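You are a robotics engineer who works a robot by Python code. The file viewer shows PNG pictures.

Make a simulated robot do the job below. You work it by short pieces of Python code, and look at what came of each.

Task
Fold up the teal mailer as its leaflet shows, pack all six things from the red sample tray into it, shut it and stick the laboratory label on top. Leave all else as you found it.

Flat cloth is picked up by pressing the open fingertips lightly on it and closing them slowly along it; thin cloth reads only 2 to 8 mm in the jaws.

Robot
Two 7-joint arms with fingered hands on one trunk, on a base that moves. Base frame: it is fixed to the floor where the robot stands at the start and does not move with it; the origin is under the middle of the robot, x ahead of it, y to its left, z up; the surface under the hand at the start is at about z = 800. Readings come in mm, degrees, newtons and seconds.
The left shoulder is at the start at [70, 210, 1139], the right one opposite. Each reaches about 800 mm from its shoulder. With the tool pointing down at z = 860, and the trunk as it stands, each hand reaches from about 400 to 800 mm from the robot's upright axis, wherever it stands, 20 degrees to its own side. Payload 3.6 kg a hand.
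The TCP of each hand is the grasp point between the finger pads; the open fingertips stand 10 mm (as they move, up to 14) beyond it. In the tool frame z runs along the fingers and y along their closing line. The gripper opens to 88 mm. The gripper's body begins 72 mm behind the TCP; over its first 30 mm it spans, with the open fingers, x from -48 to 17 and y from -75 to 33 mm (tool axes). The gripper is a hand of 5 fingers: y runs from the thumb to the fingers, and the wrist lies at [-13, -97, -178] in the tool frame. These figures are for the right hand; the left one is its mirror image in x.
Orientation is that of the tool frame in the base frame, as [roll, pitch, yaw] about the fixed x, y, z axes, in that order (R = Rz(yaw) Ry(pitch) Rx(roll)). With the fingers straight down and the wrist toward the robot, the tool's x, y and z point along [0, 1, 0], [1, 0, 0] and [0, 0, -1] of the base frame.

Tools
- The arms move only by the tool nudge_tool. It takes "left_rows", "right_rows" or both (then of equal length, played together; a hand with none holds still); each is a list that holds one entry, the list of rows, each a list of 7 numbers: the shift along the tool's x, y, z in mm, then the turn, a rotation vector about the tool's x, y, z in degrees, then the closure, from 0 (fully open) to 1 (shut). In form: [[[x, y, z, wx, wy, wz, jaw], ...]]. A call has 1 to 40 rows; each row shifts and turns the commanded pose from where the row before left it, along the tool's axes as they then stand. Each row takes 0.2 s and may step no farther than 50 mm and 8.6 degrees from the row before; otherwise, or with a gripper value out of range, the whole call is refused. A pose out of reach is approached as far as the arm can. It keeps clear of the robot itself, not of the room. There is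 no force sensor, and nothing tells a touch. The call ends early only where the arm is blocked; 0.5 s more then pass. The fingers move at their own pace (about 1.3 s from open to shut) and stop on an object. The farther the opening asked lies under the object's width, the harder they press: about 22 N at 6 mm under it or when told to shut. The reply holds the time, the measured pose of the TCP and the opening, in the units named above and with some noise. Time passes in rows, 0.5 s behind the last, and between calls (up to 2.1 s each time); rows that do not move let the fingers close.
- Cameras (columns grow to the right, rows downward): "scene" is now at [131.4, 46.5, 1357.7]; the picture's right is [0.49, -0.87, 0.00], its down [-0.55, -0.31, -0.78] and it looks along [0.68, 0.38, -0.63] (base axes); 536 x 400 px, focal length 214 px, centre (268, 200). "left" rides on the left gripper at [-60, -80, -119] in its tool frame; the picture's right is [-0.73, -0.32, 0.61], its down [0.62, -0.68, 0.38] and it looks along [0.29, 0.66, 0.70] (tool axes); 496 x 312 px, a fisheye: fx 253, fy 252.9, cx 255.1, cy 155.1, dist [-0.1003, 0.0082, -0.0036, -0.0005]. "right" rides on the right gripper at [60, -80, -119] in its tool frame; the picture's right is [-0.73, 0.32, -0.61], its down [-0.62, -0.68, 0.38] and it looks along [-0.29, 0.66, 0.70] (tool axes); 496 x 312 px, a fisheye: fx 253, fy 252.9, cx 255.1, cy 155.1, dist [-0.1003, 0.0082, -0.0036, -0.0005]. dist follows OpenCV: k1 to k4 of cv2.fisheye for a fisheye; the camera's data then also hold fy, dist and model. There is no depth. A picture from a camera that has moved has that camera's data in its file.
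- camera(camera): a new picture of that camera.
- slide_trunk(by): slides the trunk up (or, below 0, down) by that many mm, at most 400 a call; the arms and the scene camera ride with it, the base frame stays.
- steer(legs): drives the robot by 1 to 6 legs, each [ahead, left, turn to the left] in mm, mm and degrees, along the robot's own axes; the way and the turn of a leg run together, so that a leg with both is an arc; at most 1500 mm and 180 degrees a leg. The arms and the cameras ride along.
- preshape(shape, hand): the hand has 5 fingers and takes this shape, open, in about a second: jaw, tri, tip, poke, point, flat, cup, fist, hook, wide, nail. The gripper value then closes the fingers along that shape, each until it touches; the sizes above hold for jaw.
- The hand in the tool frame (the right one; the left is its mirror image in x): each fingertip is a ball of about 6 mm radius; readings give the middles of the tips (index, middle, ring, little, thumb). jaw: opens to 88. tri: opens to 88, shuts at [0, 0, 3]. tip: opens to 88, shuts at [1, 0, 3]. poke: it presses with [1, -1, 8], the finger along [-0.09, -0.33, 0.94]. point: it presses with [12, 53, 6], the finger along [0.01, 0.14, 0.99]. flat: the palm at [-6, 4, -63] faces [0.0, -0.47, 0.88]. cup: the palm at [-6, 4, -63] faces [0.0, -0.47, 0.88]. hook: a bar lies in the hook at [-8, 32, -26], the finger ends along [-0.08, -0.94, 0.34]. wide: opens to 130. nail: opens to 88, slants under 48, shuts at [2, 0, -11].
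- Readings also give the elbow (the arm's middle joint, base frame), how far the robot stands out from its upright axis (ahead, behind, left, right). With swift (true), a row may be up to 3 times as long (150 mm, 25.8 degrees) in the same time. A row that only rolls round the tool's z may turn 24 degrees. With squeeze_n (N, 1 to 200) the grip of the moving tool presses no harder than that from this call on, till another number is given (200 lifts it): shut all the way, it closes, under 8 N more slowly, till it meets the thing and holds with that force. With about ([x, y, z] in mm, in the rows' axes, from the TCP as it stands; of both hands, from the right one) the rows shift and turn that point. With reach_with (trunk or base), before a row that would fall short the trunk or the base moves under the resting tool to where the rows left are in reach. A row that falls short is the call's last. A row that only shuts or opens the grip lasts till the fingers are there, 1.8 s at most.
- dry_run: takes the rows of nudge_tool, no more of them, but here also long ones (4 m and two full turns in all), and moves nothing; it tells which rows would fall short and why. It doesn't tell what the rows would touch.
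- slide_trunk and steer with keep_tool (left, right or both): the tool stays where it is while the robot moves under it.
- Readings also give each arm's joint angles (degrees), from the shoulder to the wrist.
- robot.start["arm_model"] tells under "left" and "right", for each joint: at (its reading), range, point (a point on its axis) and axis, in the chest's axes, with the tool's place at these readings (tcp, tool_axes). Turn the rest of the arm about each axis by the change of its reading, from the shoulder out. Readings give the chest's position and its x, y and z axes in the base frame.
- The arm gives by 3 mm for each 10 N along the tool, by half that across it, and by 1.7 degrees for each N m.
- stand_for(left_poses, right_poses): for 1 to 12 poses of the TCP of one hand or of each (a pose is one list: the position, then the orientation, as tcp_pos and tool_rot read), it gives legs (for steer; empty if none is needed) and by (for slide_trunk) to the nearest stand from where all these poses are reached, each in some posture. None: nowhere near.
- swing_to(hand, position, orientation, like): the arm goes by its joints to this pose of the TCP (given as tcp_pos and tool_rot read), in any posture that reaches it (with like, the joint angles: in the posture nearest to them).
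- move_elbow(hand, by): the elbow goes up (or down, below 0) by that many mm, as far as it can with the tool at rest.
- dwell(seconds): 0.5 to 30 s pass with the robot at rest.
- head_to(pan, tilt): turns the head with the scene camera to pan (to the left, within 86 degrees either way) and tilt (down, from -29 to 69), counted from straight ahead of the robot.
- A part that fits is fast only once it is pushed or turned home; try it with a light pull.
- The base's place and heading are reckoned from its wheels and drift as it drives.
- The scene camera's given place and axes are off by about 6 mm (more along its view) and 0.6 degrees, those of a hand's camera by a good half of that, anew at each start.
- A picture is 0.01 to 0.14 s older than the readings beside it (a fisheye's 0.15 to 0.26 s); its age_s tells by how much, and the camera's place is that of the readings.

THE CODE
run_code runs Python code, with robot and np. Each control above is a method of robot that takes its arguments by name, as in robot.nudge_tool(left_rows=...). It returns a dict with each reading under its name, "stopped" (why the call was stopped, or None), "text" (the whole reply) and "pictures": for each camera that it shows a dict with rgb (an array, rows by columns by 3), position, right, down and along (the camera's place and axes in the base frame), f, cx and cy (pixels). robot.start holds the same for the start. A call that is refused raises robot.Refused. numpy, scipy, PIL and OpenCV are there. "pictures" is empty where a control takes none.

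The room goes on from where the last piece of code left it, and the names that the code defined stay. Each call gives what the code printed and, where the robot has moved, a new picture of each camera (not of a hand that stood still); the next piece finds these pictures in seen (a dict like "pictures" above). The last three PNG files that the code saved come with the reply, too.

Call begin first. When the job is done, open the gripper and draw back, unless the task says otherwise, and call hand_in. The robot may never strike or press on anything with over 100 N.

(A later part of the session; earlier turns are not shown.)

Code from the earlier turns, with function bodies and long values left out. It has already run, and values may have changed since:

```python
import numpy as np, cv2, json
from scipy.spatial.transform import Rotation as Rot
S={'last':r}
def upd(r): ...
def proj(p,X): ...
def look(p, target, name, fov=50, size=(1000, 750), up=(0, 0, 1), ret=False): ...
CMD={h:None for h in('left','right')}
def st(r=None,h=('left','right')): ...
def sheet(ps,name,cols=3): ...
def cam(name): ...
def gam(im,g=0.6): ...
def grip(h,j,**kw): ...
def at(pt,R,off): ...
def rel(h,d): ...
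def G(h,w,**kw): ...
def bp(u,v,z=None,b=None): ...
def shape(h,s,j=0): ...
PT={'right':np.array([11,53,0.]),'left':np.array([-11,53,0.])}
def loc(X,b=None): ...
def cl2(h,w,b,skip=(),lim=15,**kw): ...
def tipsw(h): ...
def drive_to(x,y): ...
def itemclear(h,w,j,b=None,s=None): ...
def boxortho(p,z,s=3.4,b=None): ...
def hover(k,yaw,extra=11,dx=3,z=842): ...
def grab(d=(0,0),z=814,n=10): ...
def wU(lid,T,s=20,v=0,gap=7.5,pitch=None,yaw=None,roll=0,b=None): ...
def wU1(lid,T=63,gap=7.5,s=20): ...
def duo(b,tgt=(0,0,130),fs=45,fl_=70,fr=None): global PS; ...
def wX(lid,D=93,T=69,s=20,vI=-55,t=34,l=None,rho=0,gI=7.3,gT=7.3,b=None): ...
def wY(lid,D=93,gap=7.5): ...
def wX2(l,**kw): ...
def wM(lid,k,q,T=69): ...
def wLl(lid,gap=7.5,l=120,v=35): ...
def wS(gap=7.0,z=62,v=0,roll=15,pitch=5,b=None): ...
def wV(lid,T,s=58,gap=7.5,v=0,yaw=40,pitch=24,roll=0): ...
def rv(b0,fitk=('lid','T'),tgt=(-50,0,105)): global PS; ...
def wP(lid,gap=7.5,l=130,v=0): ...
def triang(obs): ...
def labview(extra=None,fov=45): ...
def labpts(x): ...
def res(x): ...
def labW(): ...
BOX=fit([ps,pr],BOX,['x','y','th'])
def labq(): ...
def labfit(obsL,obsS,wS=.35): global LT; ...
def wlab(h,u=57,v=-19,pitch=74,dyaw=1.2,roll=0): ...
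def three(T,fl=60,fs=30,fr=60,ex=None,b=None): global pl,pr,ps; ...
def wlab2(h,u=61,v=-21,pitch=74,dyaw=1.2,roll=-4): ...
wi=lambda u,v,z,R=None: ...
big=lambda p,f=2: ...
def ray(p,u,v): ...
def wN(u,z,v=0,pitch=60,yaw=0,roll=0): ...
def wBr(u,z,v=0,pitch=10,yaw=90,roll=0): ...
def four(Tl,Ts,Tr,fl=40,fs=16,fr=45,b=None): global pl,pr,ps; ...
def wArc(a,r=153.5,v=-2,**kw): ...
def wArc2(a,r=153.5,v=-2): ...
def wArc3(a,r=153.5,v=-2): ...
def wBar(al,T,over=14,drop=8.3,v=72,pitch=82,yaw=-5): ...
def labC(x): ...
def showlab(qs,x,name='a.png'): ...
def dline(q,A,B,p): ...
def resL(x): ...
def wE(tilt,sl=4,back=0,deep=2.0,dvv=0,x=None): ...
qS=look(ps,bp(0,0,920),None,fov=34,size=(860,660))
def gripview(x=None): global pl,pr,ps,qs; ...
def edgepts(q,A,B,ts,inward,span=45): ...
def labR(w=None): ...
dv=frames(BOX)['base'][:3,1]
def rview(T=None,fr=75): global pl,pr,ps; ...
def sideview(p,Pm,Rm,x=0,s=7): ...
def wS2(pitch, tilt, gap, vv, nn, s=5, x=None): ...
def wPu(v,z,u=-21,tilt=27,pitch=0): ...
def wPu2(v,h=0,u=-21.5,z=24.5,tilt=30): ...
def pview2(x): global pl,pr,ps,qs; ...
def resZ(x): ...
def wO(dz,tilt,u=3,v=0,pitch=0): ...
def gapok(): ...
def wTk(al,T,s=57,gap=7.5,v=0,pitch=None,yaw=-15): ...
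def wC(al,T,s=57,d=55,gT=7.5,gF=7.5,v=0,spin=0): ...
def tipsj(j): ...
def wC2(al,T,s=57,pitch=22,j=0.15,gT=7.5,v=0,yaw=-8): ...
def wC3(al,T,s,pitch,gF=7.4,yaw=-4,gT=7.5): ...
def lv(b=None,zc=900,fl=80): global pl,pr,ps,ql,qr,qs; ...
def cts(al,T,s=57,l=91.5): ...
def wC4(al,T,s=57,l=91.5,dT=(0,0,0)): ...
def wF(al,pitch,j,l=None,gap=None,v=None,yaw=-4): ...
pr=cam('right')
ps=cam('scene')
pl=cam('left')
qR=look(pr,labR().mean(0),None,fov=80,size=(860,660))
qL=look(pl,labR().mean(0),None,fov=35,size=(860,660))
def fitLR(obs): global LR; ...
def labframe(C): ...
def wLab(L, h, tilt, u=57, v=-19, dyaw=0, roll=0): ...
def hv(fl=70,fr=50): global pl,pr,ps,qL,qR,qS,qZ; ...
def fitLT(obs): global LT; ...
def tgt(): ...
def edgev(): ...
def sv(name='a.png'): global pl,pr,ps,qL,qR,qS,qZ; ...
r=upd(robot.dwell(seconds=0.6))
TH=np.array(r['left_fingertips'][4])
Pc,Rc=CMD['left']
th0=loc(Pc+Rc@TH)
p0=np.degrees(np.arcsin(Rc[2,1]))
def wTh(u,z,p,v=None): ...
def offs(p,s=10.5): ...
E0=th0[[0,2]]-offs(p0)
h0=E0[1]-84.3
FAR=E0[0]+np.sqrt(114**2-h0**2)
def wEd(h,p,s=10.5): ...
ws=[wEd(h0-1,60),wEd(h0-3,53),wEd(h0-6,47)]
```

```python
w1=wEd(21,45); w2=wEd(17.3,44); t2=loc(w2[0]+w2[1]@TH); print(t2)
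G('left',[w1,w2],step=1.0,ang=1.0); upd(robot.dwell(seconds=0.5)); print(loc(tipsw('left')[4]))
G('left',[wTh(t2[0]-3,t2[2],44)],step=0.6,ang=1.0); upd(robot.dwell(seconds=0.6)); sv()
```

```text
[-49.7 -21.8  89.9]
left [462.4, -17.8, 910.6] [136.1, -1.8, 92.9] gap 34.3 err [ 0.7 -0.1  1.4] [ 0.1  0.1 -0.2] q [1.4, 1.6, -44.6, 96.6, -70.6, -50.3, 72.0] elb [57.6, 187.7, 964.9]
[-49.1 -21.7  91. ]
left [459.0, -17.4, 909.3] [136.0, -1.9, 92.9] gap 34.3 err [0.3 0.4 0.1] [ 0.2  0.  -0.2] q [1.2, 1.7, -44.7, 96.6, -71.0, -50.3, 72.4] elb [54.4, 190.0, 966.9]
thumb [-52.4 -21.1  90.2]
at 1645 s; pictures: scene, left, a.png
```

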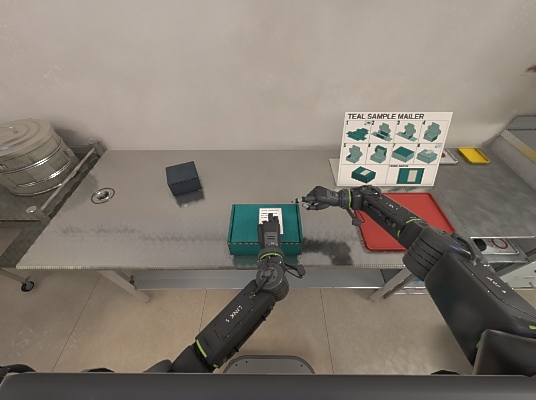

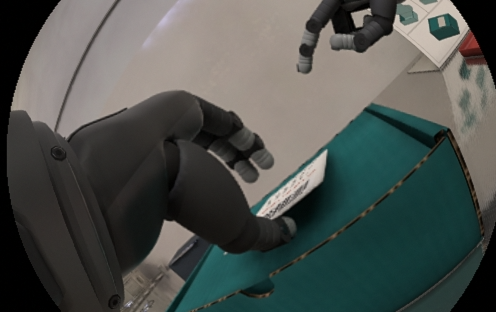

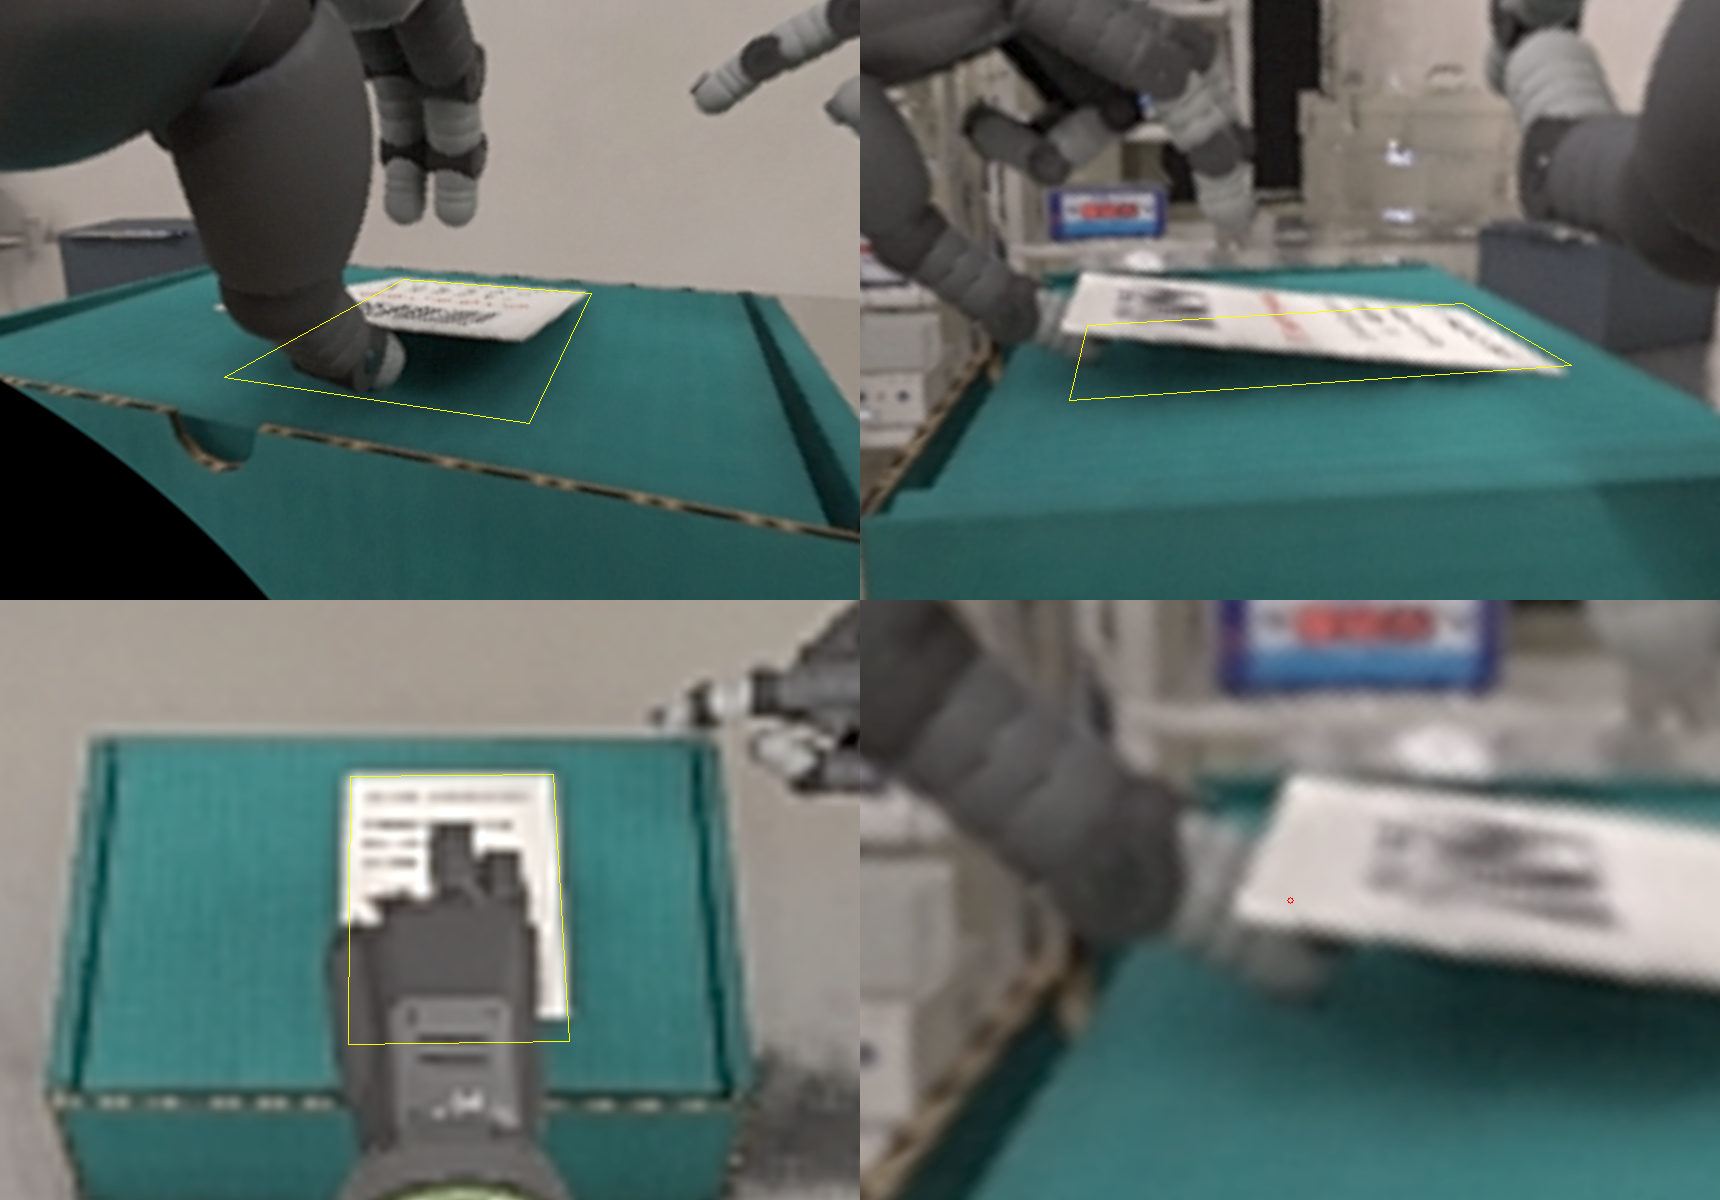

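```python
G('left',[wTh(t2[0]-5,t2[2],36),wTh(t2[0]-6.5,t2[2]-0.3,27)],step=1.2,ang=0.9); upd(robot.dwell(seconds=0.6)); sv()
```

```text
left [460.5, -18.0, 905.3] [153.2, -2.4, 92.2] gap 34.3 err [ 0.7 -0.2  1.9] [ 0.2  0.2 -0.3] q [8.1, 2.8, -46.0, 101.3, -42.8, -64.3, 54.0] elb [90.4, 193.5, 974.4]
thumb [-55.6 -21.9  91.7]
at 1650 s; pictures: scene, left, a.png
```

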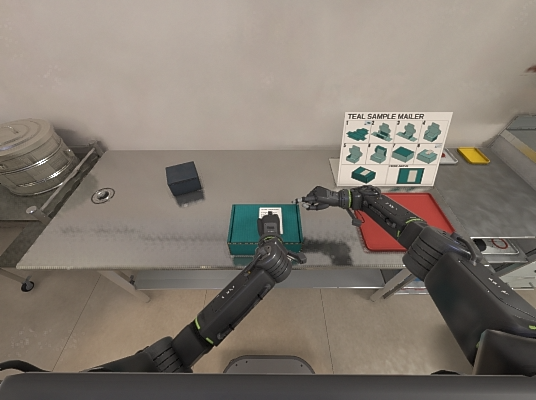

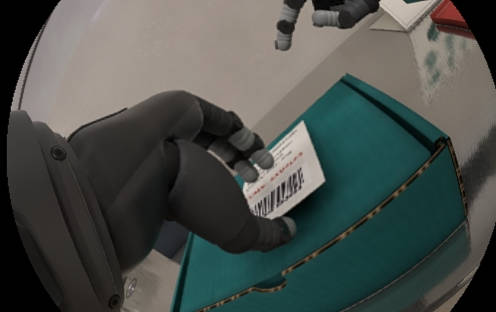

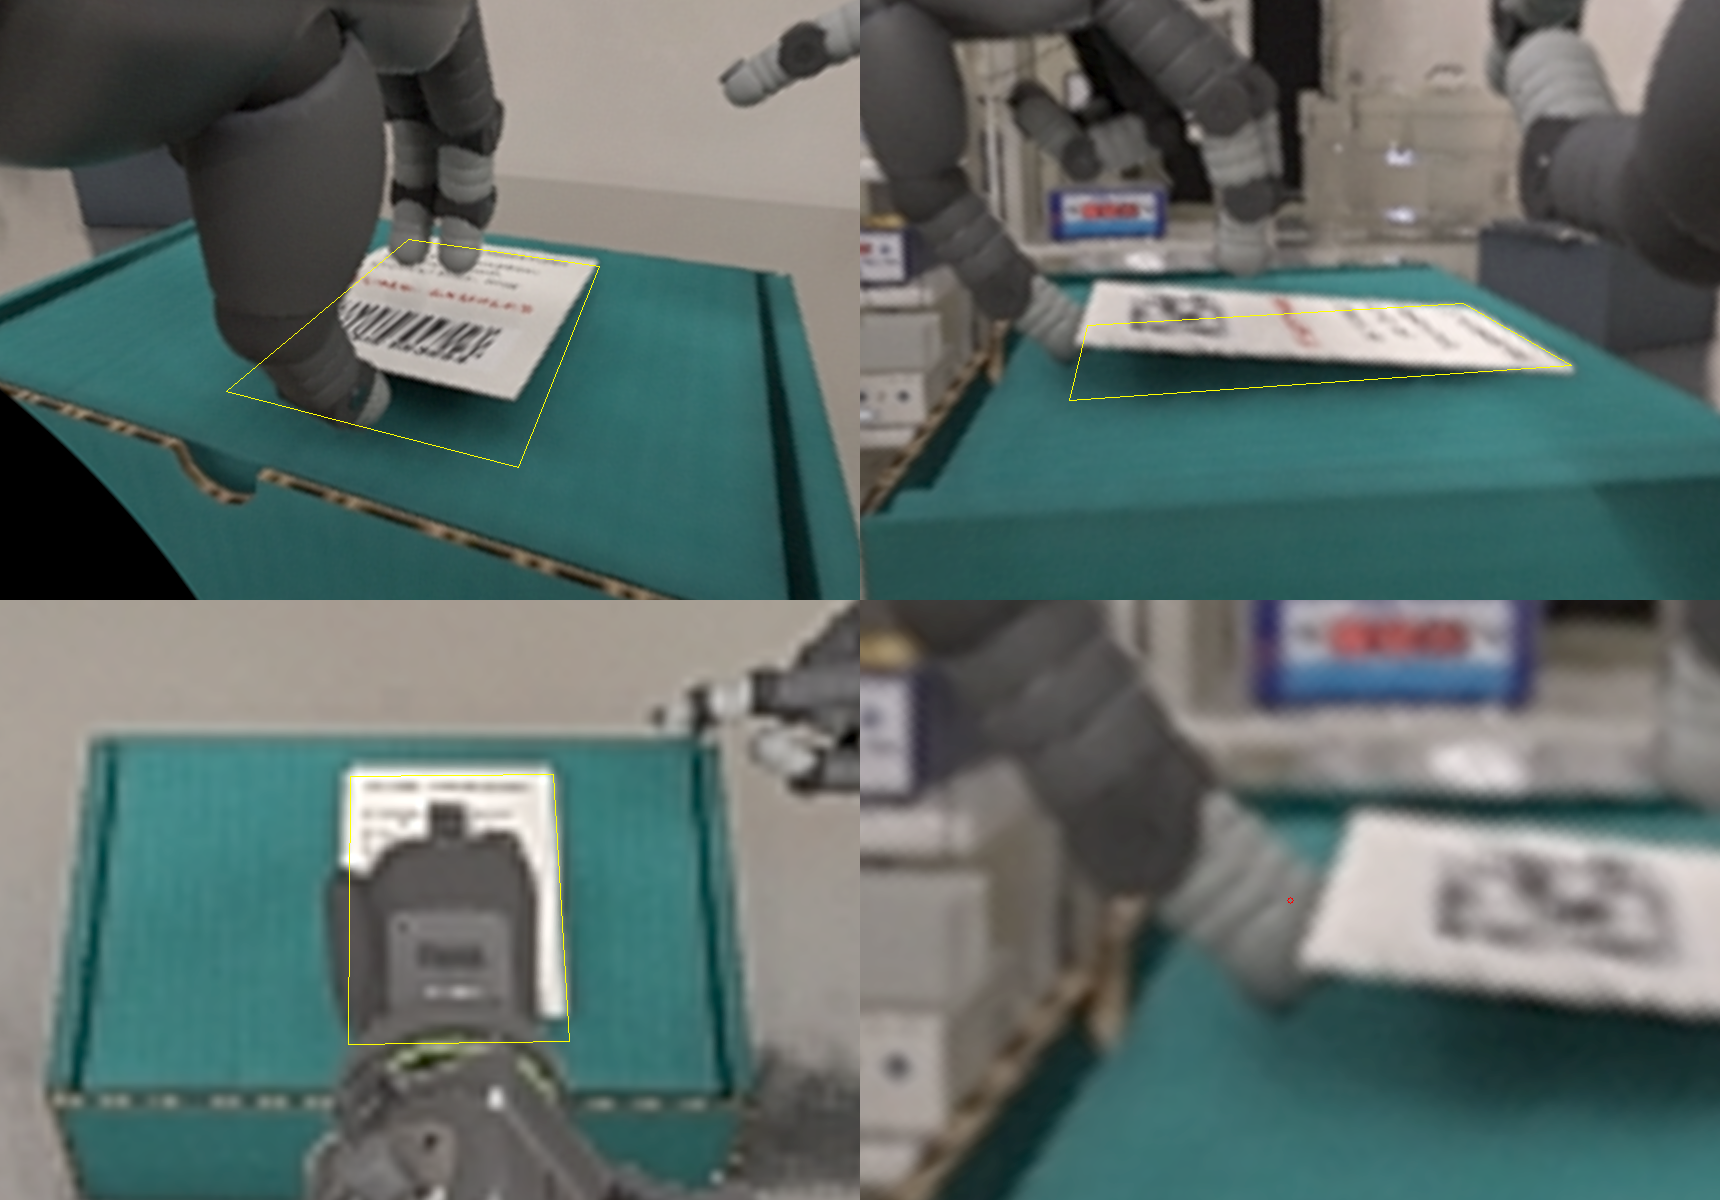

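```python
G('left',[wTh(t2[0]-8.3,t2[2]-0.3,27)],step=0.25,ang=0.9); upd(robot.dwell(seconds=0.8)); sv()
```

```text
left [458.2, -17.7, 904.8] [153.1, -2.4, 92.2] gap 34.3 err [0.2 0.2 1.4] [ 0.2  0.1 -0.3] q [7.9, 2.9, -46.0, 101.7, -42.9, -64.5, 53.8] elb [90.0, 196.6, 973.3]
thumb [-58.  -21.4  91. ]
at 1652 s; pictures: scene, a.png
```

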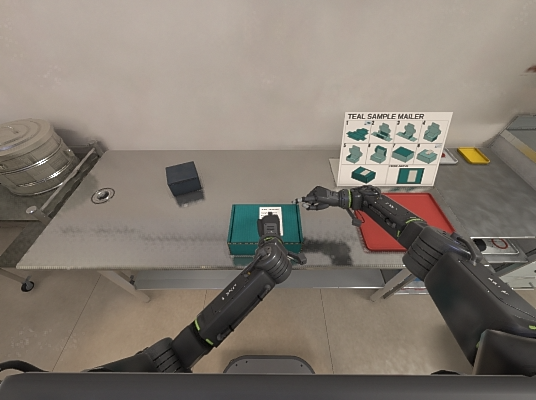

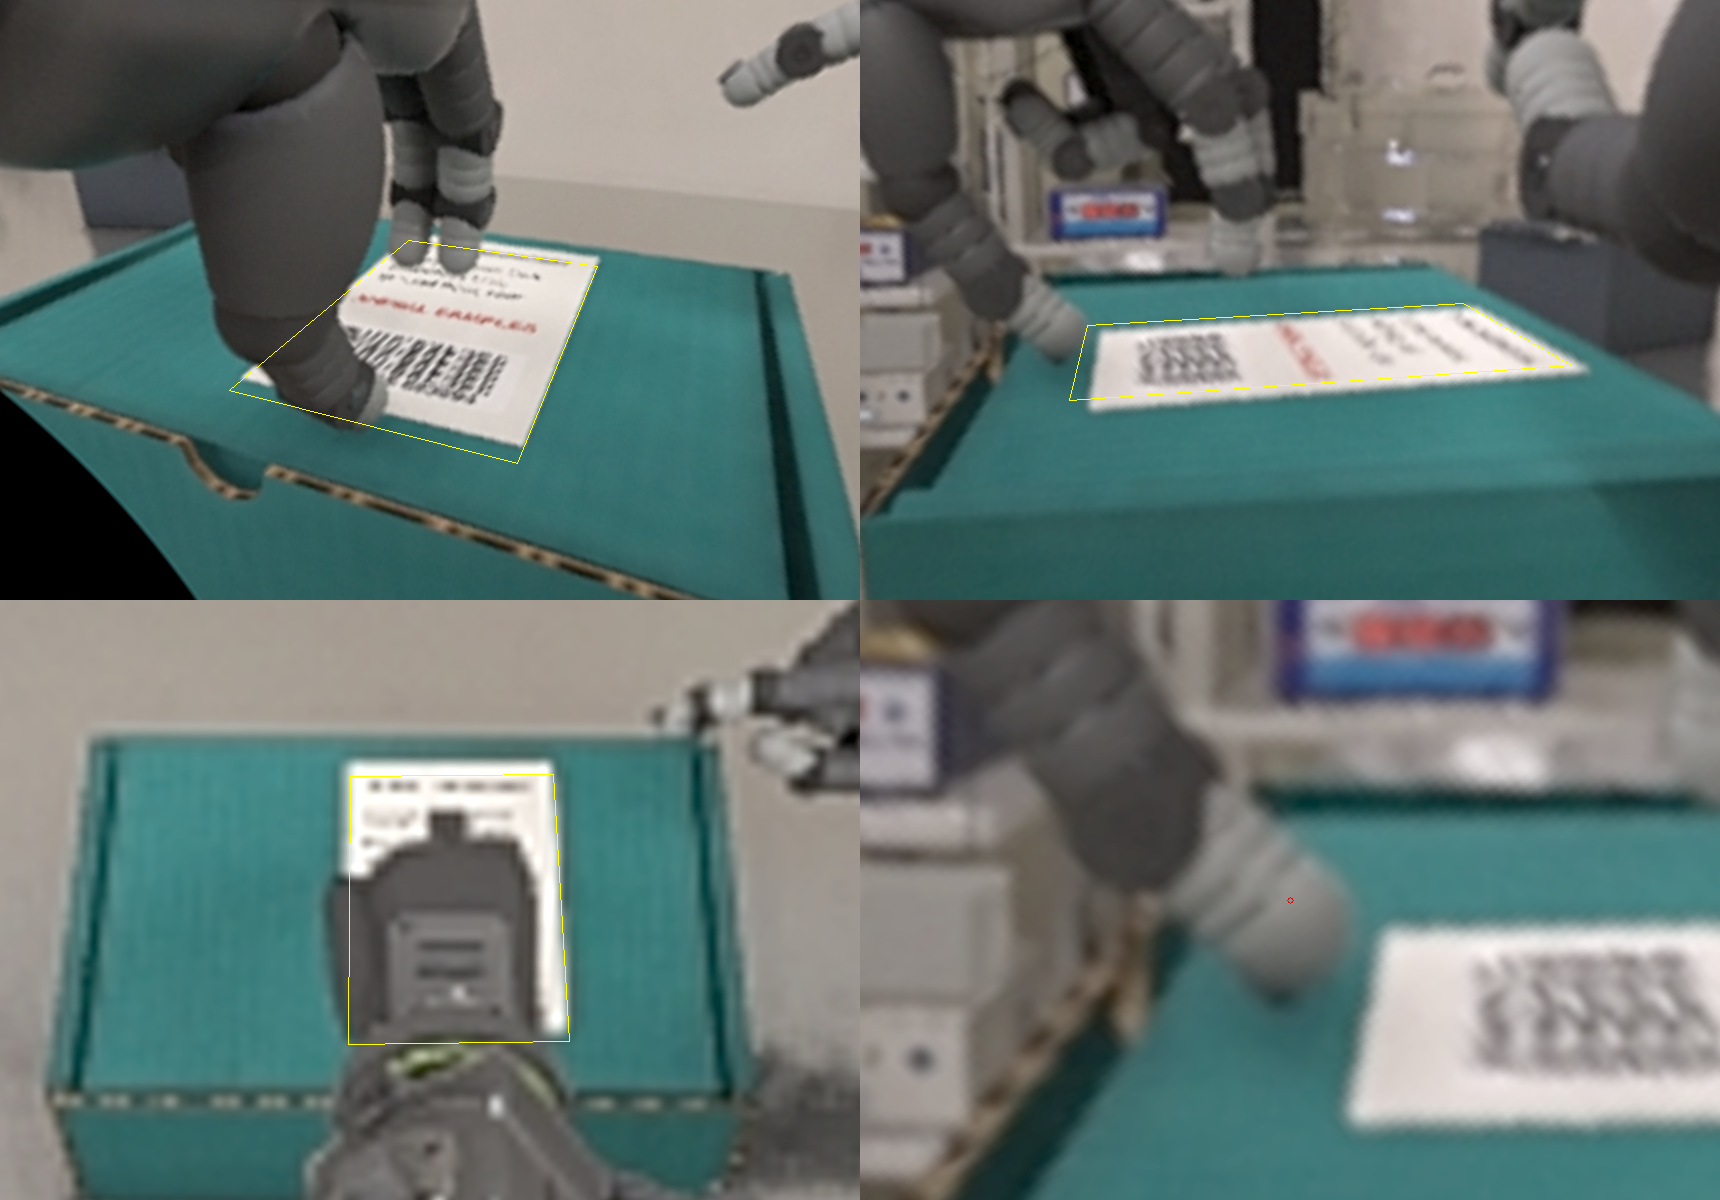

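```python
G('left',[rel('left',(-2,0,6))],step=2); G('left',[rel('left',(0,0,55))],step=12)
shape('left','point',0)
PT['left']=np.array(S['last']['left_fingertips'][0]); print(PT['left'])
def wPr(u,v,z,pitch=20): return wN(u,801+z,v=v,pitch=pitch,yaw=-4)
G('left',[wPr(7,-19,125)],step=12,ang=3); G('left',[wPr(7,-19,94)],step=6)
def pv(name='a.png'):
    global pl,ps,pr,qR,qL,qS,qZ
    pl=cam('left'); ps=cam('scene'); pr=cam('right'); th=tipsw('left')[0]
    qL=look(pl,bp(0,-19,884),None,fov=65,size=(860,600)); qR=look(pr,bp(7,-19,890),None,fov=44,size=(860,600)); qS=look(ps,bp(0,-10,890),None,fov=24,size=(860,600)); qZ=look(pr,th,None,fov=16,size=(860,600))
    ims=[gam(q['rgb'],.75).copy() for q in (qL,qR,qS,qZ)]; cv2.circle(ims[3],tuple(int(a) for a in proj(qZ,th)),3,(255,0,0),1); sheet(ims,name,2); print('tip',loc(th).round(1),S['last']['left_fingertips'][0])
pv()
```

```text
left [457.0, -17.7, 910.2] [153.2, -2.4, 92.3] gap 34.3 err [1.  0.2 0.8] [ 0.2  0.2 -0.2] q [7.8, 2.8, -46.0, 102.7, -42.6, -65.3, 53.0] elb [90.0, 196.6, 973.3]
left [456.5, -19.6, 966.0] [153.2, -2.4, 92.3] gap 34.3 err [ 0.5 -1.7  1.6] [ 0.2  0.2 -0.2] q [10.3, 1.1, -45.4, 110.6, -38.9, -73.1, 45.1] elb [101.7, 186.4, 974.7]
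left point [[-12.5, 52.1, 0.3], [7.5, -5.9, -48.2], [21.8, -7.7, -52.8], [31.2, -7.7, -55.7], [-15.2, 26.4, -23.0]] None
[-12.5  52.1   0.3]
left [453.7, -0.3, 911.0] [160.1, -0.1, 87.4] gap 81.1 err [ 0.1 -0.6  2.5] [ 0.1  0.1 -0.1] q [8.8, 6.9, -42.2, 107.9, -26.8, -66.5, 44.3] elb [98.6, 218.9, 978.0]
left [453.4, 0.3, 878.6] [160.1, -0.1, 87.4] gap 81.1 err [-0.2  0.   1.1] [ 0.1  0.1 -0.1] q [9.7, 9.6, -45.6, 103.2, -28.2, -63.0, 51.2] elb [99.0, 232.3, 981.4]
tip [  6.8 -19.1  95. ] [-12.5, 52.1, 0.3]
at 1661 s; pictures: scene, left, a.png
```

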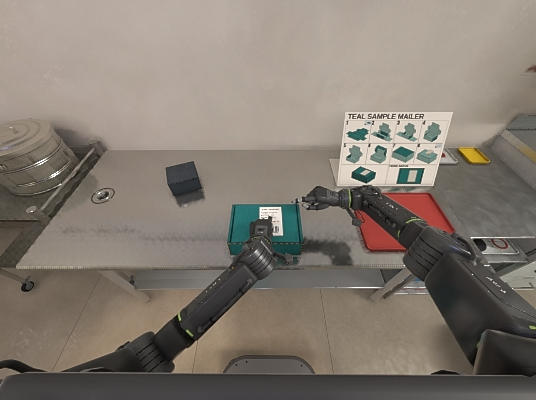

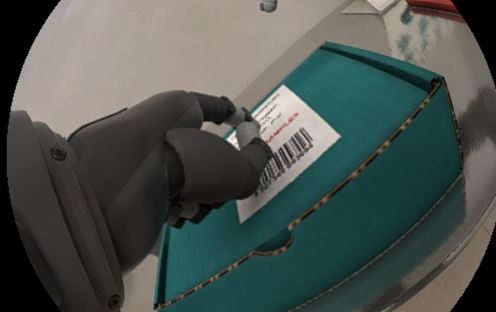

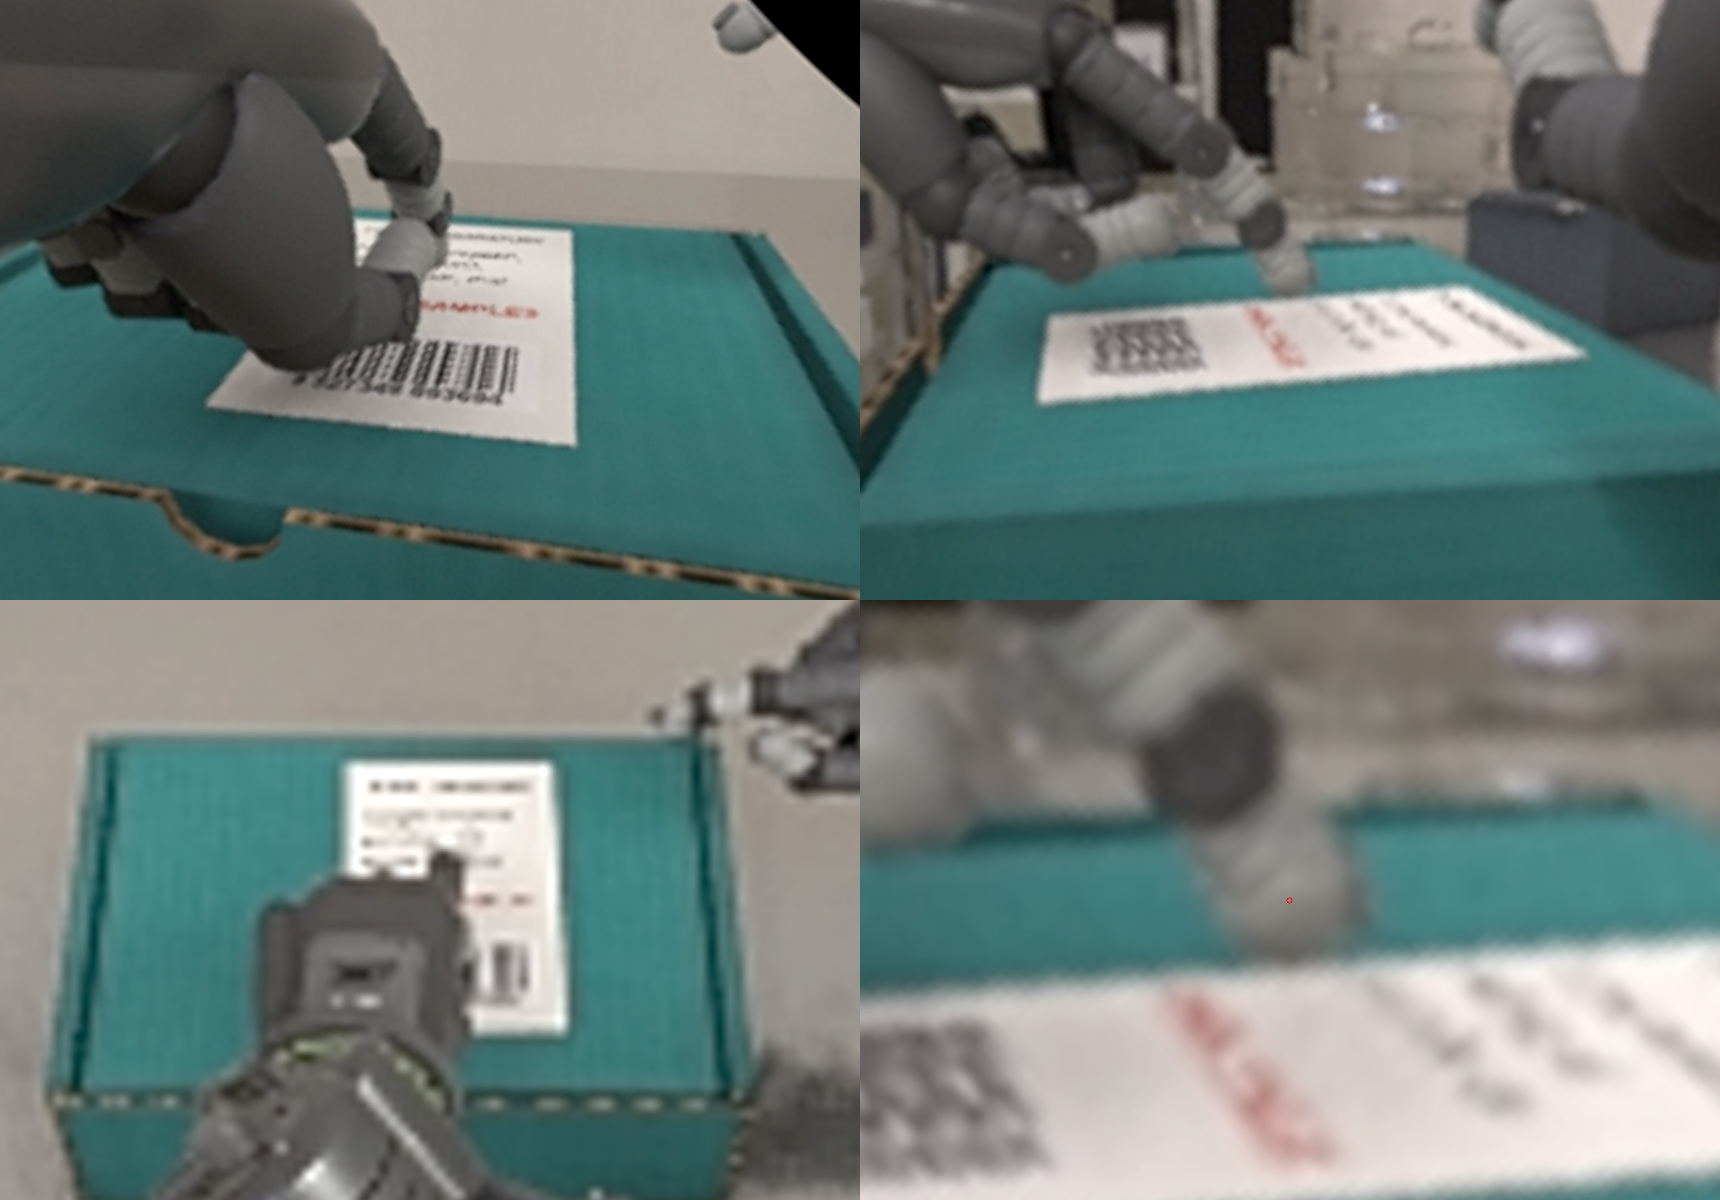

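```python
G('left',[wPr(7,-19,89)],step=1.5,quiet=True); G('left',[wPr(7,-19,86)],step=0.4); upd(robot.dwell(seconds=1.0)); pv()
```

```text
left [454.5, -1.1, 870.6] [160.0, -0.1, 87.4] gap 81.1 err [ 0.9 -1.4  1.1] [ 0.1 -0.  -0.1] q [9.5, 9.3, -45.6, 101.6, -28.9, -61.6, 52.0] elb [98.3, 227.9, 975.3]
tip [  9.3 -18.9  87.2] [-10.9, 54.0, 0.7]
at 1665 s; pictures: scene, left, a.png
```

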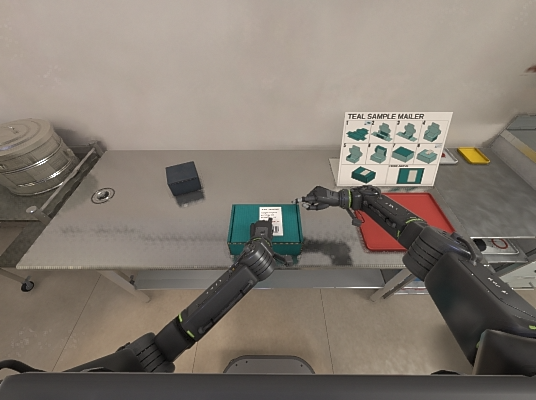

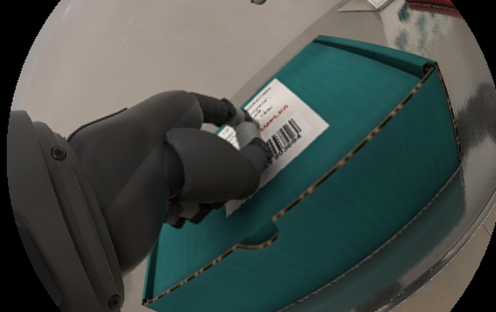

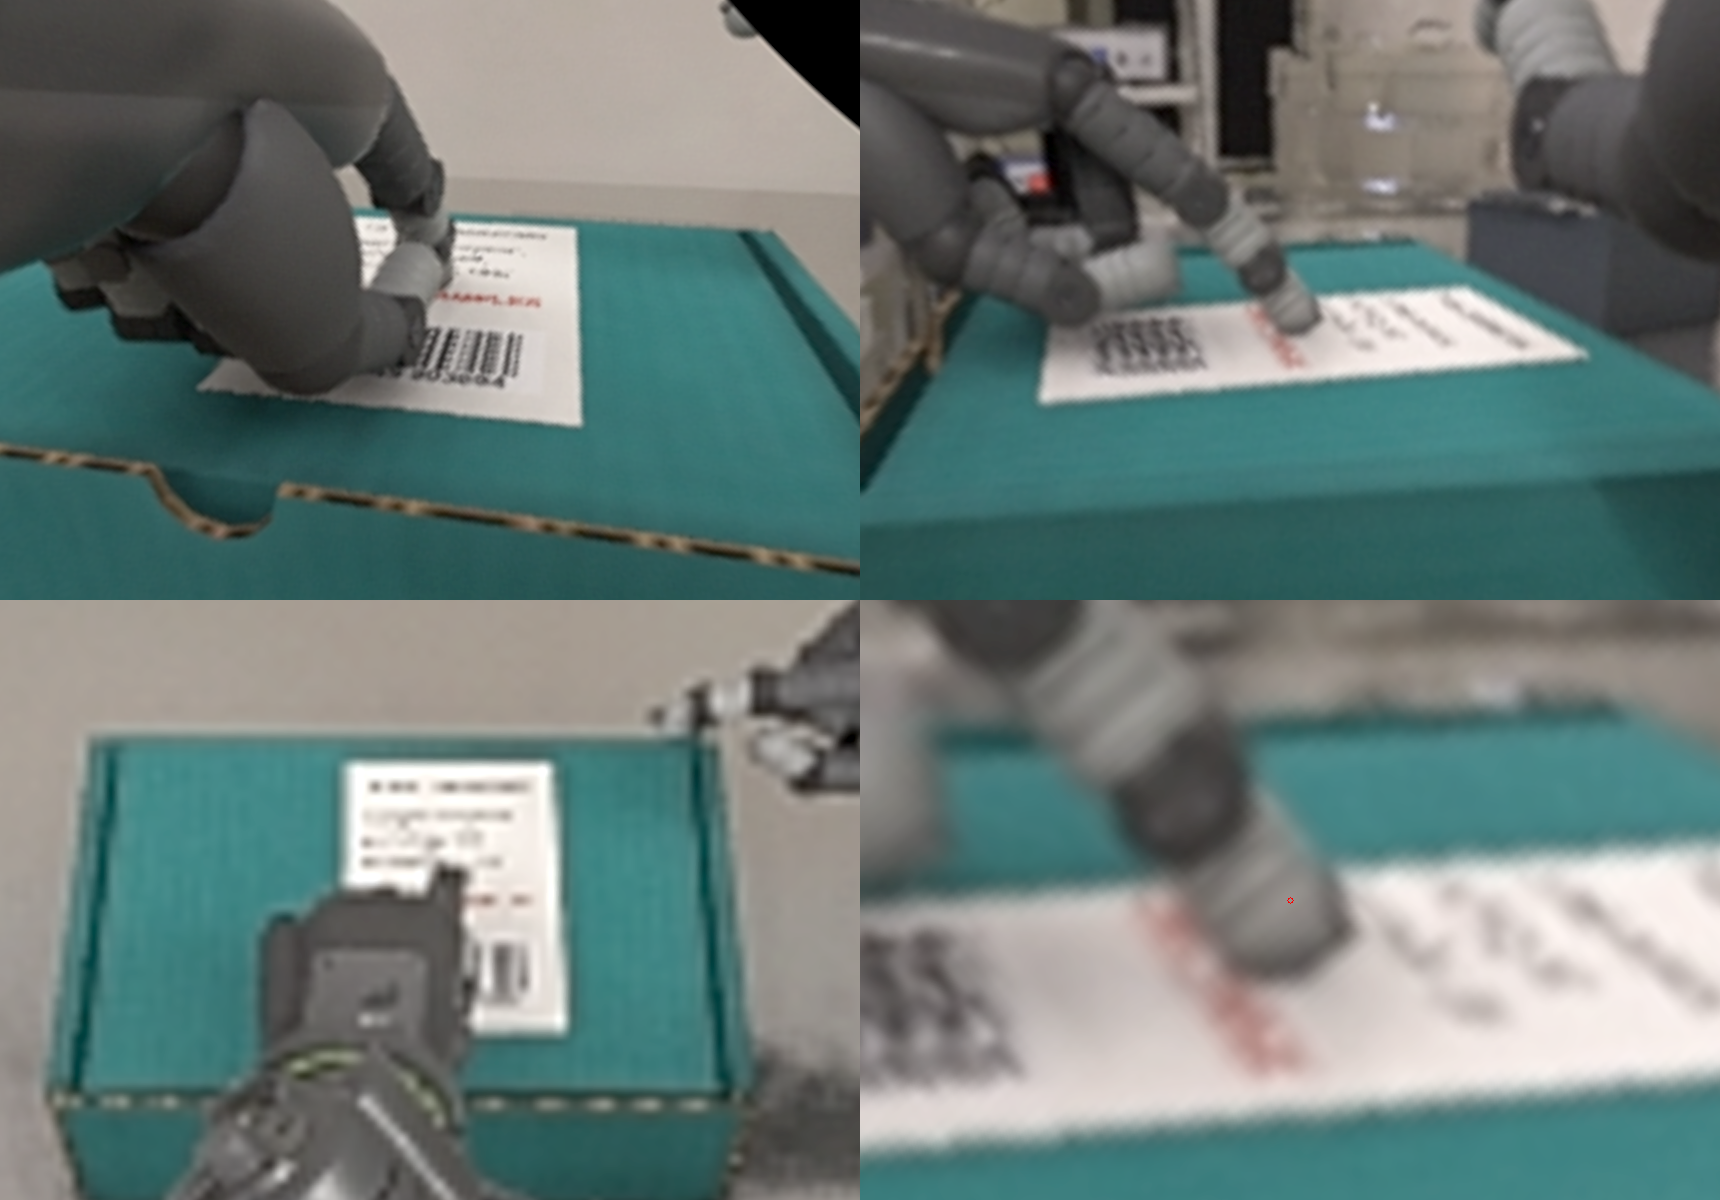

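```python
G('left',[wPr(7,-19,84)],step=0.3); upd(robot.dwell(seconds=1.5)); st(S['last'],['left']); pv()
```

```text
left [454.0, 0.3, 870.5] [159.9, 0.0, 87.4] gap 0.4 err [0.4 0.  3. ] [-0.  -0.1 -0.1] q [9.2, 9.4, -45.7, 101.4, -29.4, -61.0, 52.5] elb [99.5, 230.9, 976.4]
left [454.2, 0.4, 870.8] [159.7, 0.1, 87.6] gap 0.4 err [0.6 0.1 3.3] [-0.1 -0.3  0.1] q [9.2, 9.4, -45.6, 101.4, -29.4, -61.0, 52.5] elb [99.5, 230.9, 976.4]
tip [  8.1 -18.5  87.6] [-12.2, 52.6, 0.5]
at 1668 s; pictures: scene, a.png
```

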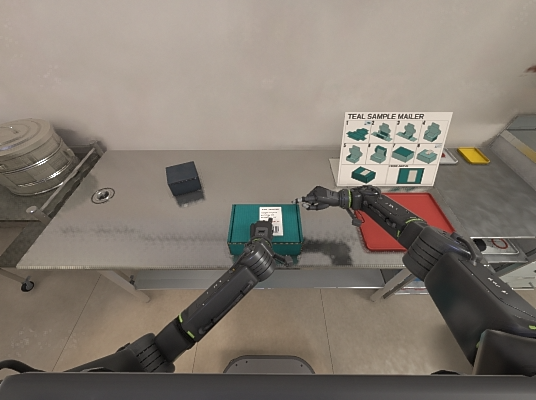

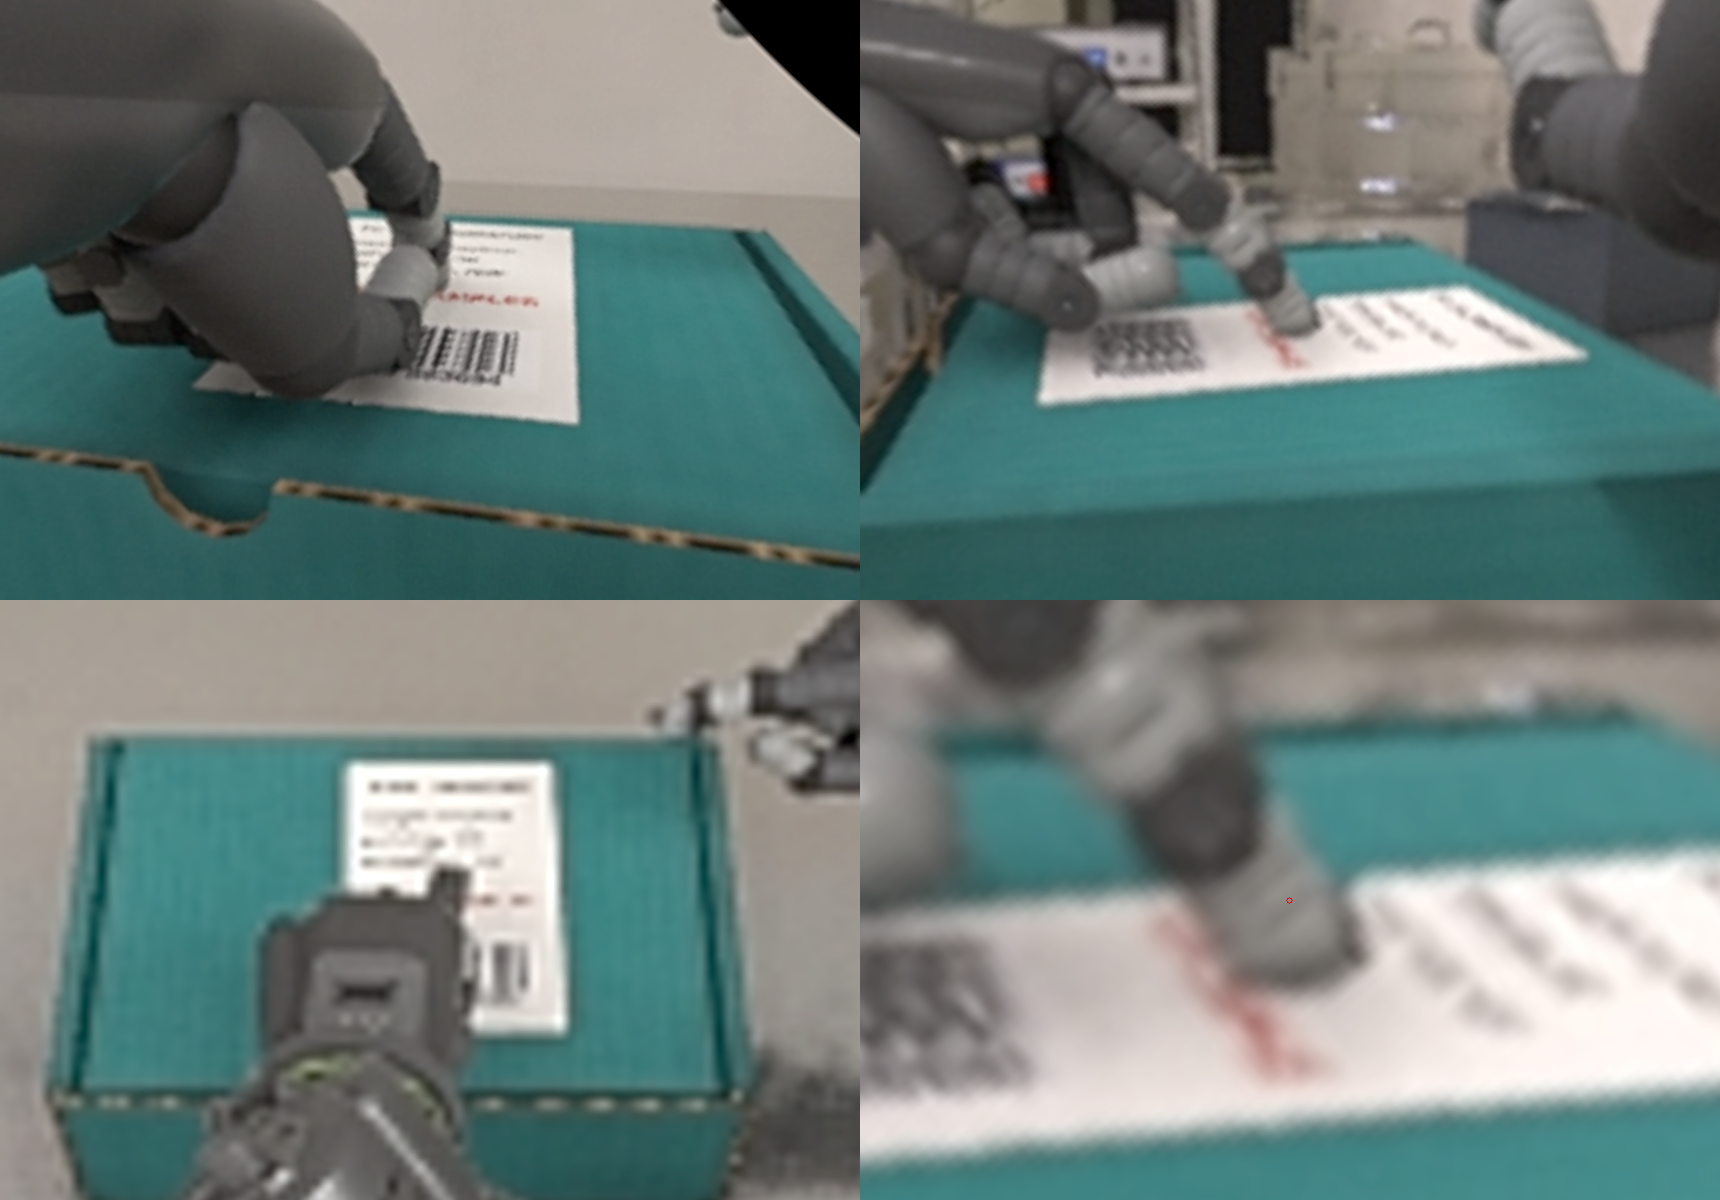

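```python
G('left',[wPr(7,-19,82.7)],step=0.3); upd(robot.dwell(seconds=1.5)); pv('b.png')
def press(u,v,zc=None,over=3.6,pitch=18):
    zc=86.8+(u-7)*0.026 if zc is None else zc
    G('left',[wPr(u,v,zc+8,pitch)],step=10,quiet=True); G('left',[wPr(u,v,zc+2,pitch)],step=2,quiet=True)
    G('left',[wPr(u,v,zc-over,pitch)],step=0.45,quiet=True); r=upd(robot.dwell(seconds=1.0)); print(u,v,'err z %.1f'%(r['left_tcp_pos'][2]-CMD['left'][0][2]),loc(tipsw('left')[0]).round(1))
    G('left',[wPr(u,v,zc+8,pitch)],step=2,quiet=True)
G('left',[wPr(7,-19,95)],step=1.5)
pv()
```

```text
left [454.4, 0.0, 870.0] [159.6, 0.1, 87.4] gap 80.7 err [ 0.8 -0.3  3.8] [-0.1 -0.4 -0.1] q [9.2, 9.4, -45.7, 101.2, -29.6, -60.7, 52.7] elb [96.5, 227.4, 976.4]
tip [  8.8 -17.1  87.7] [-10.2, 53.4, 0.4]
left [454.8, -0.7, 879.8] [160.2, -0.1, 87.4] gap 0.0 err [ 1.2 -1.   1.3] [ 0.1  0.2 -0.1] q [9.6, 9.3, -45.3, 103.2, -28.1, -63.0, 50.7] elb [98.7, 232.4, 974.2]
tip [  8.3 -20.1  96.3] [-12.4, 52.3, 0.2]
at 1673 s; pictures: scene, left, b.png, a.png
```

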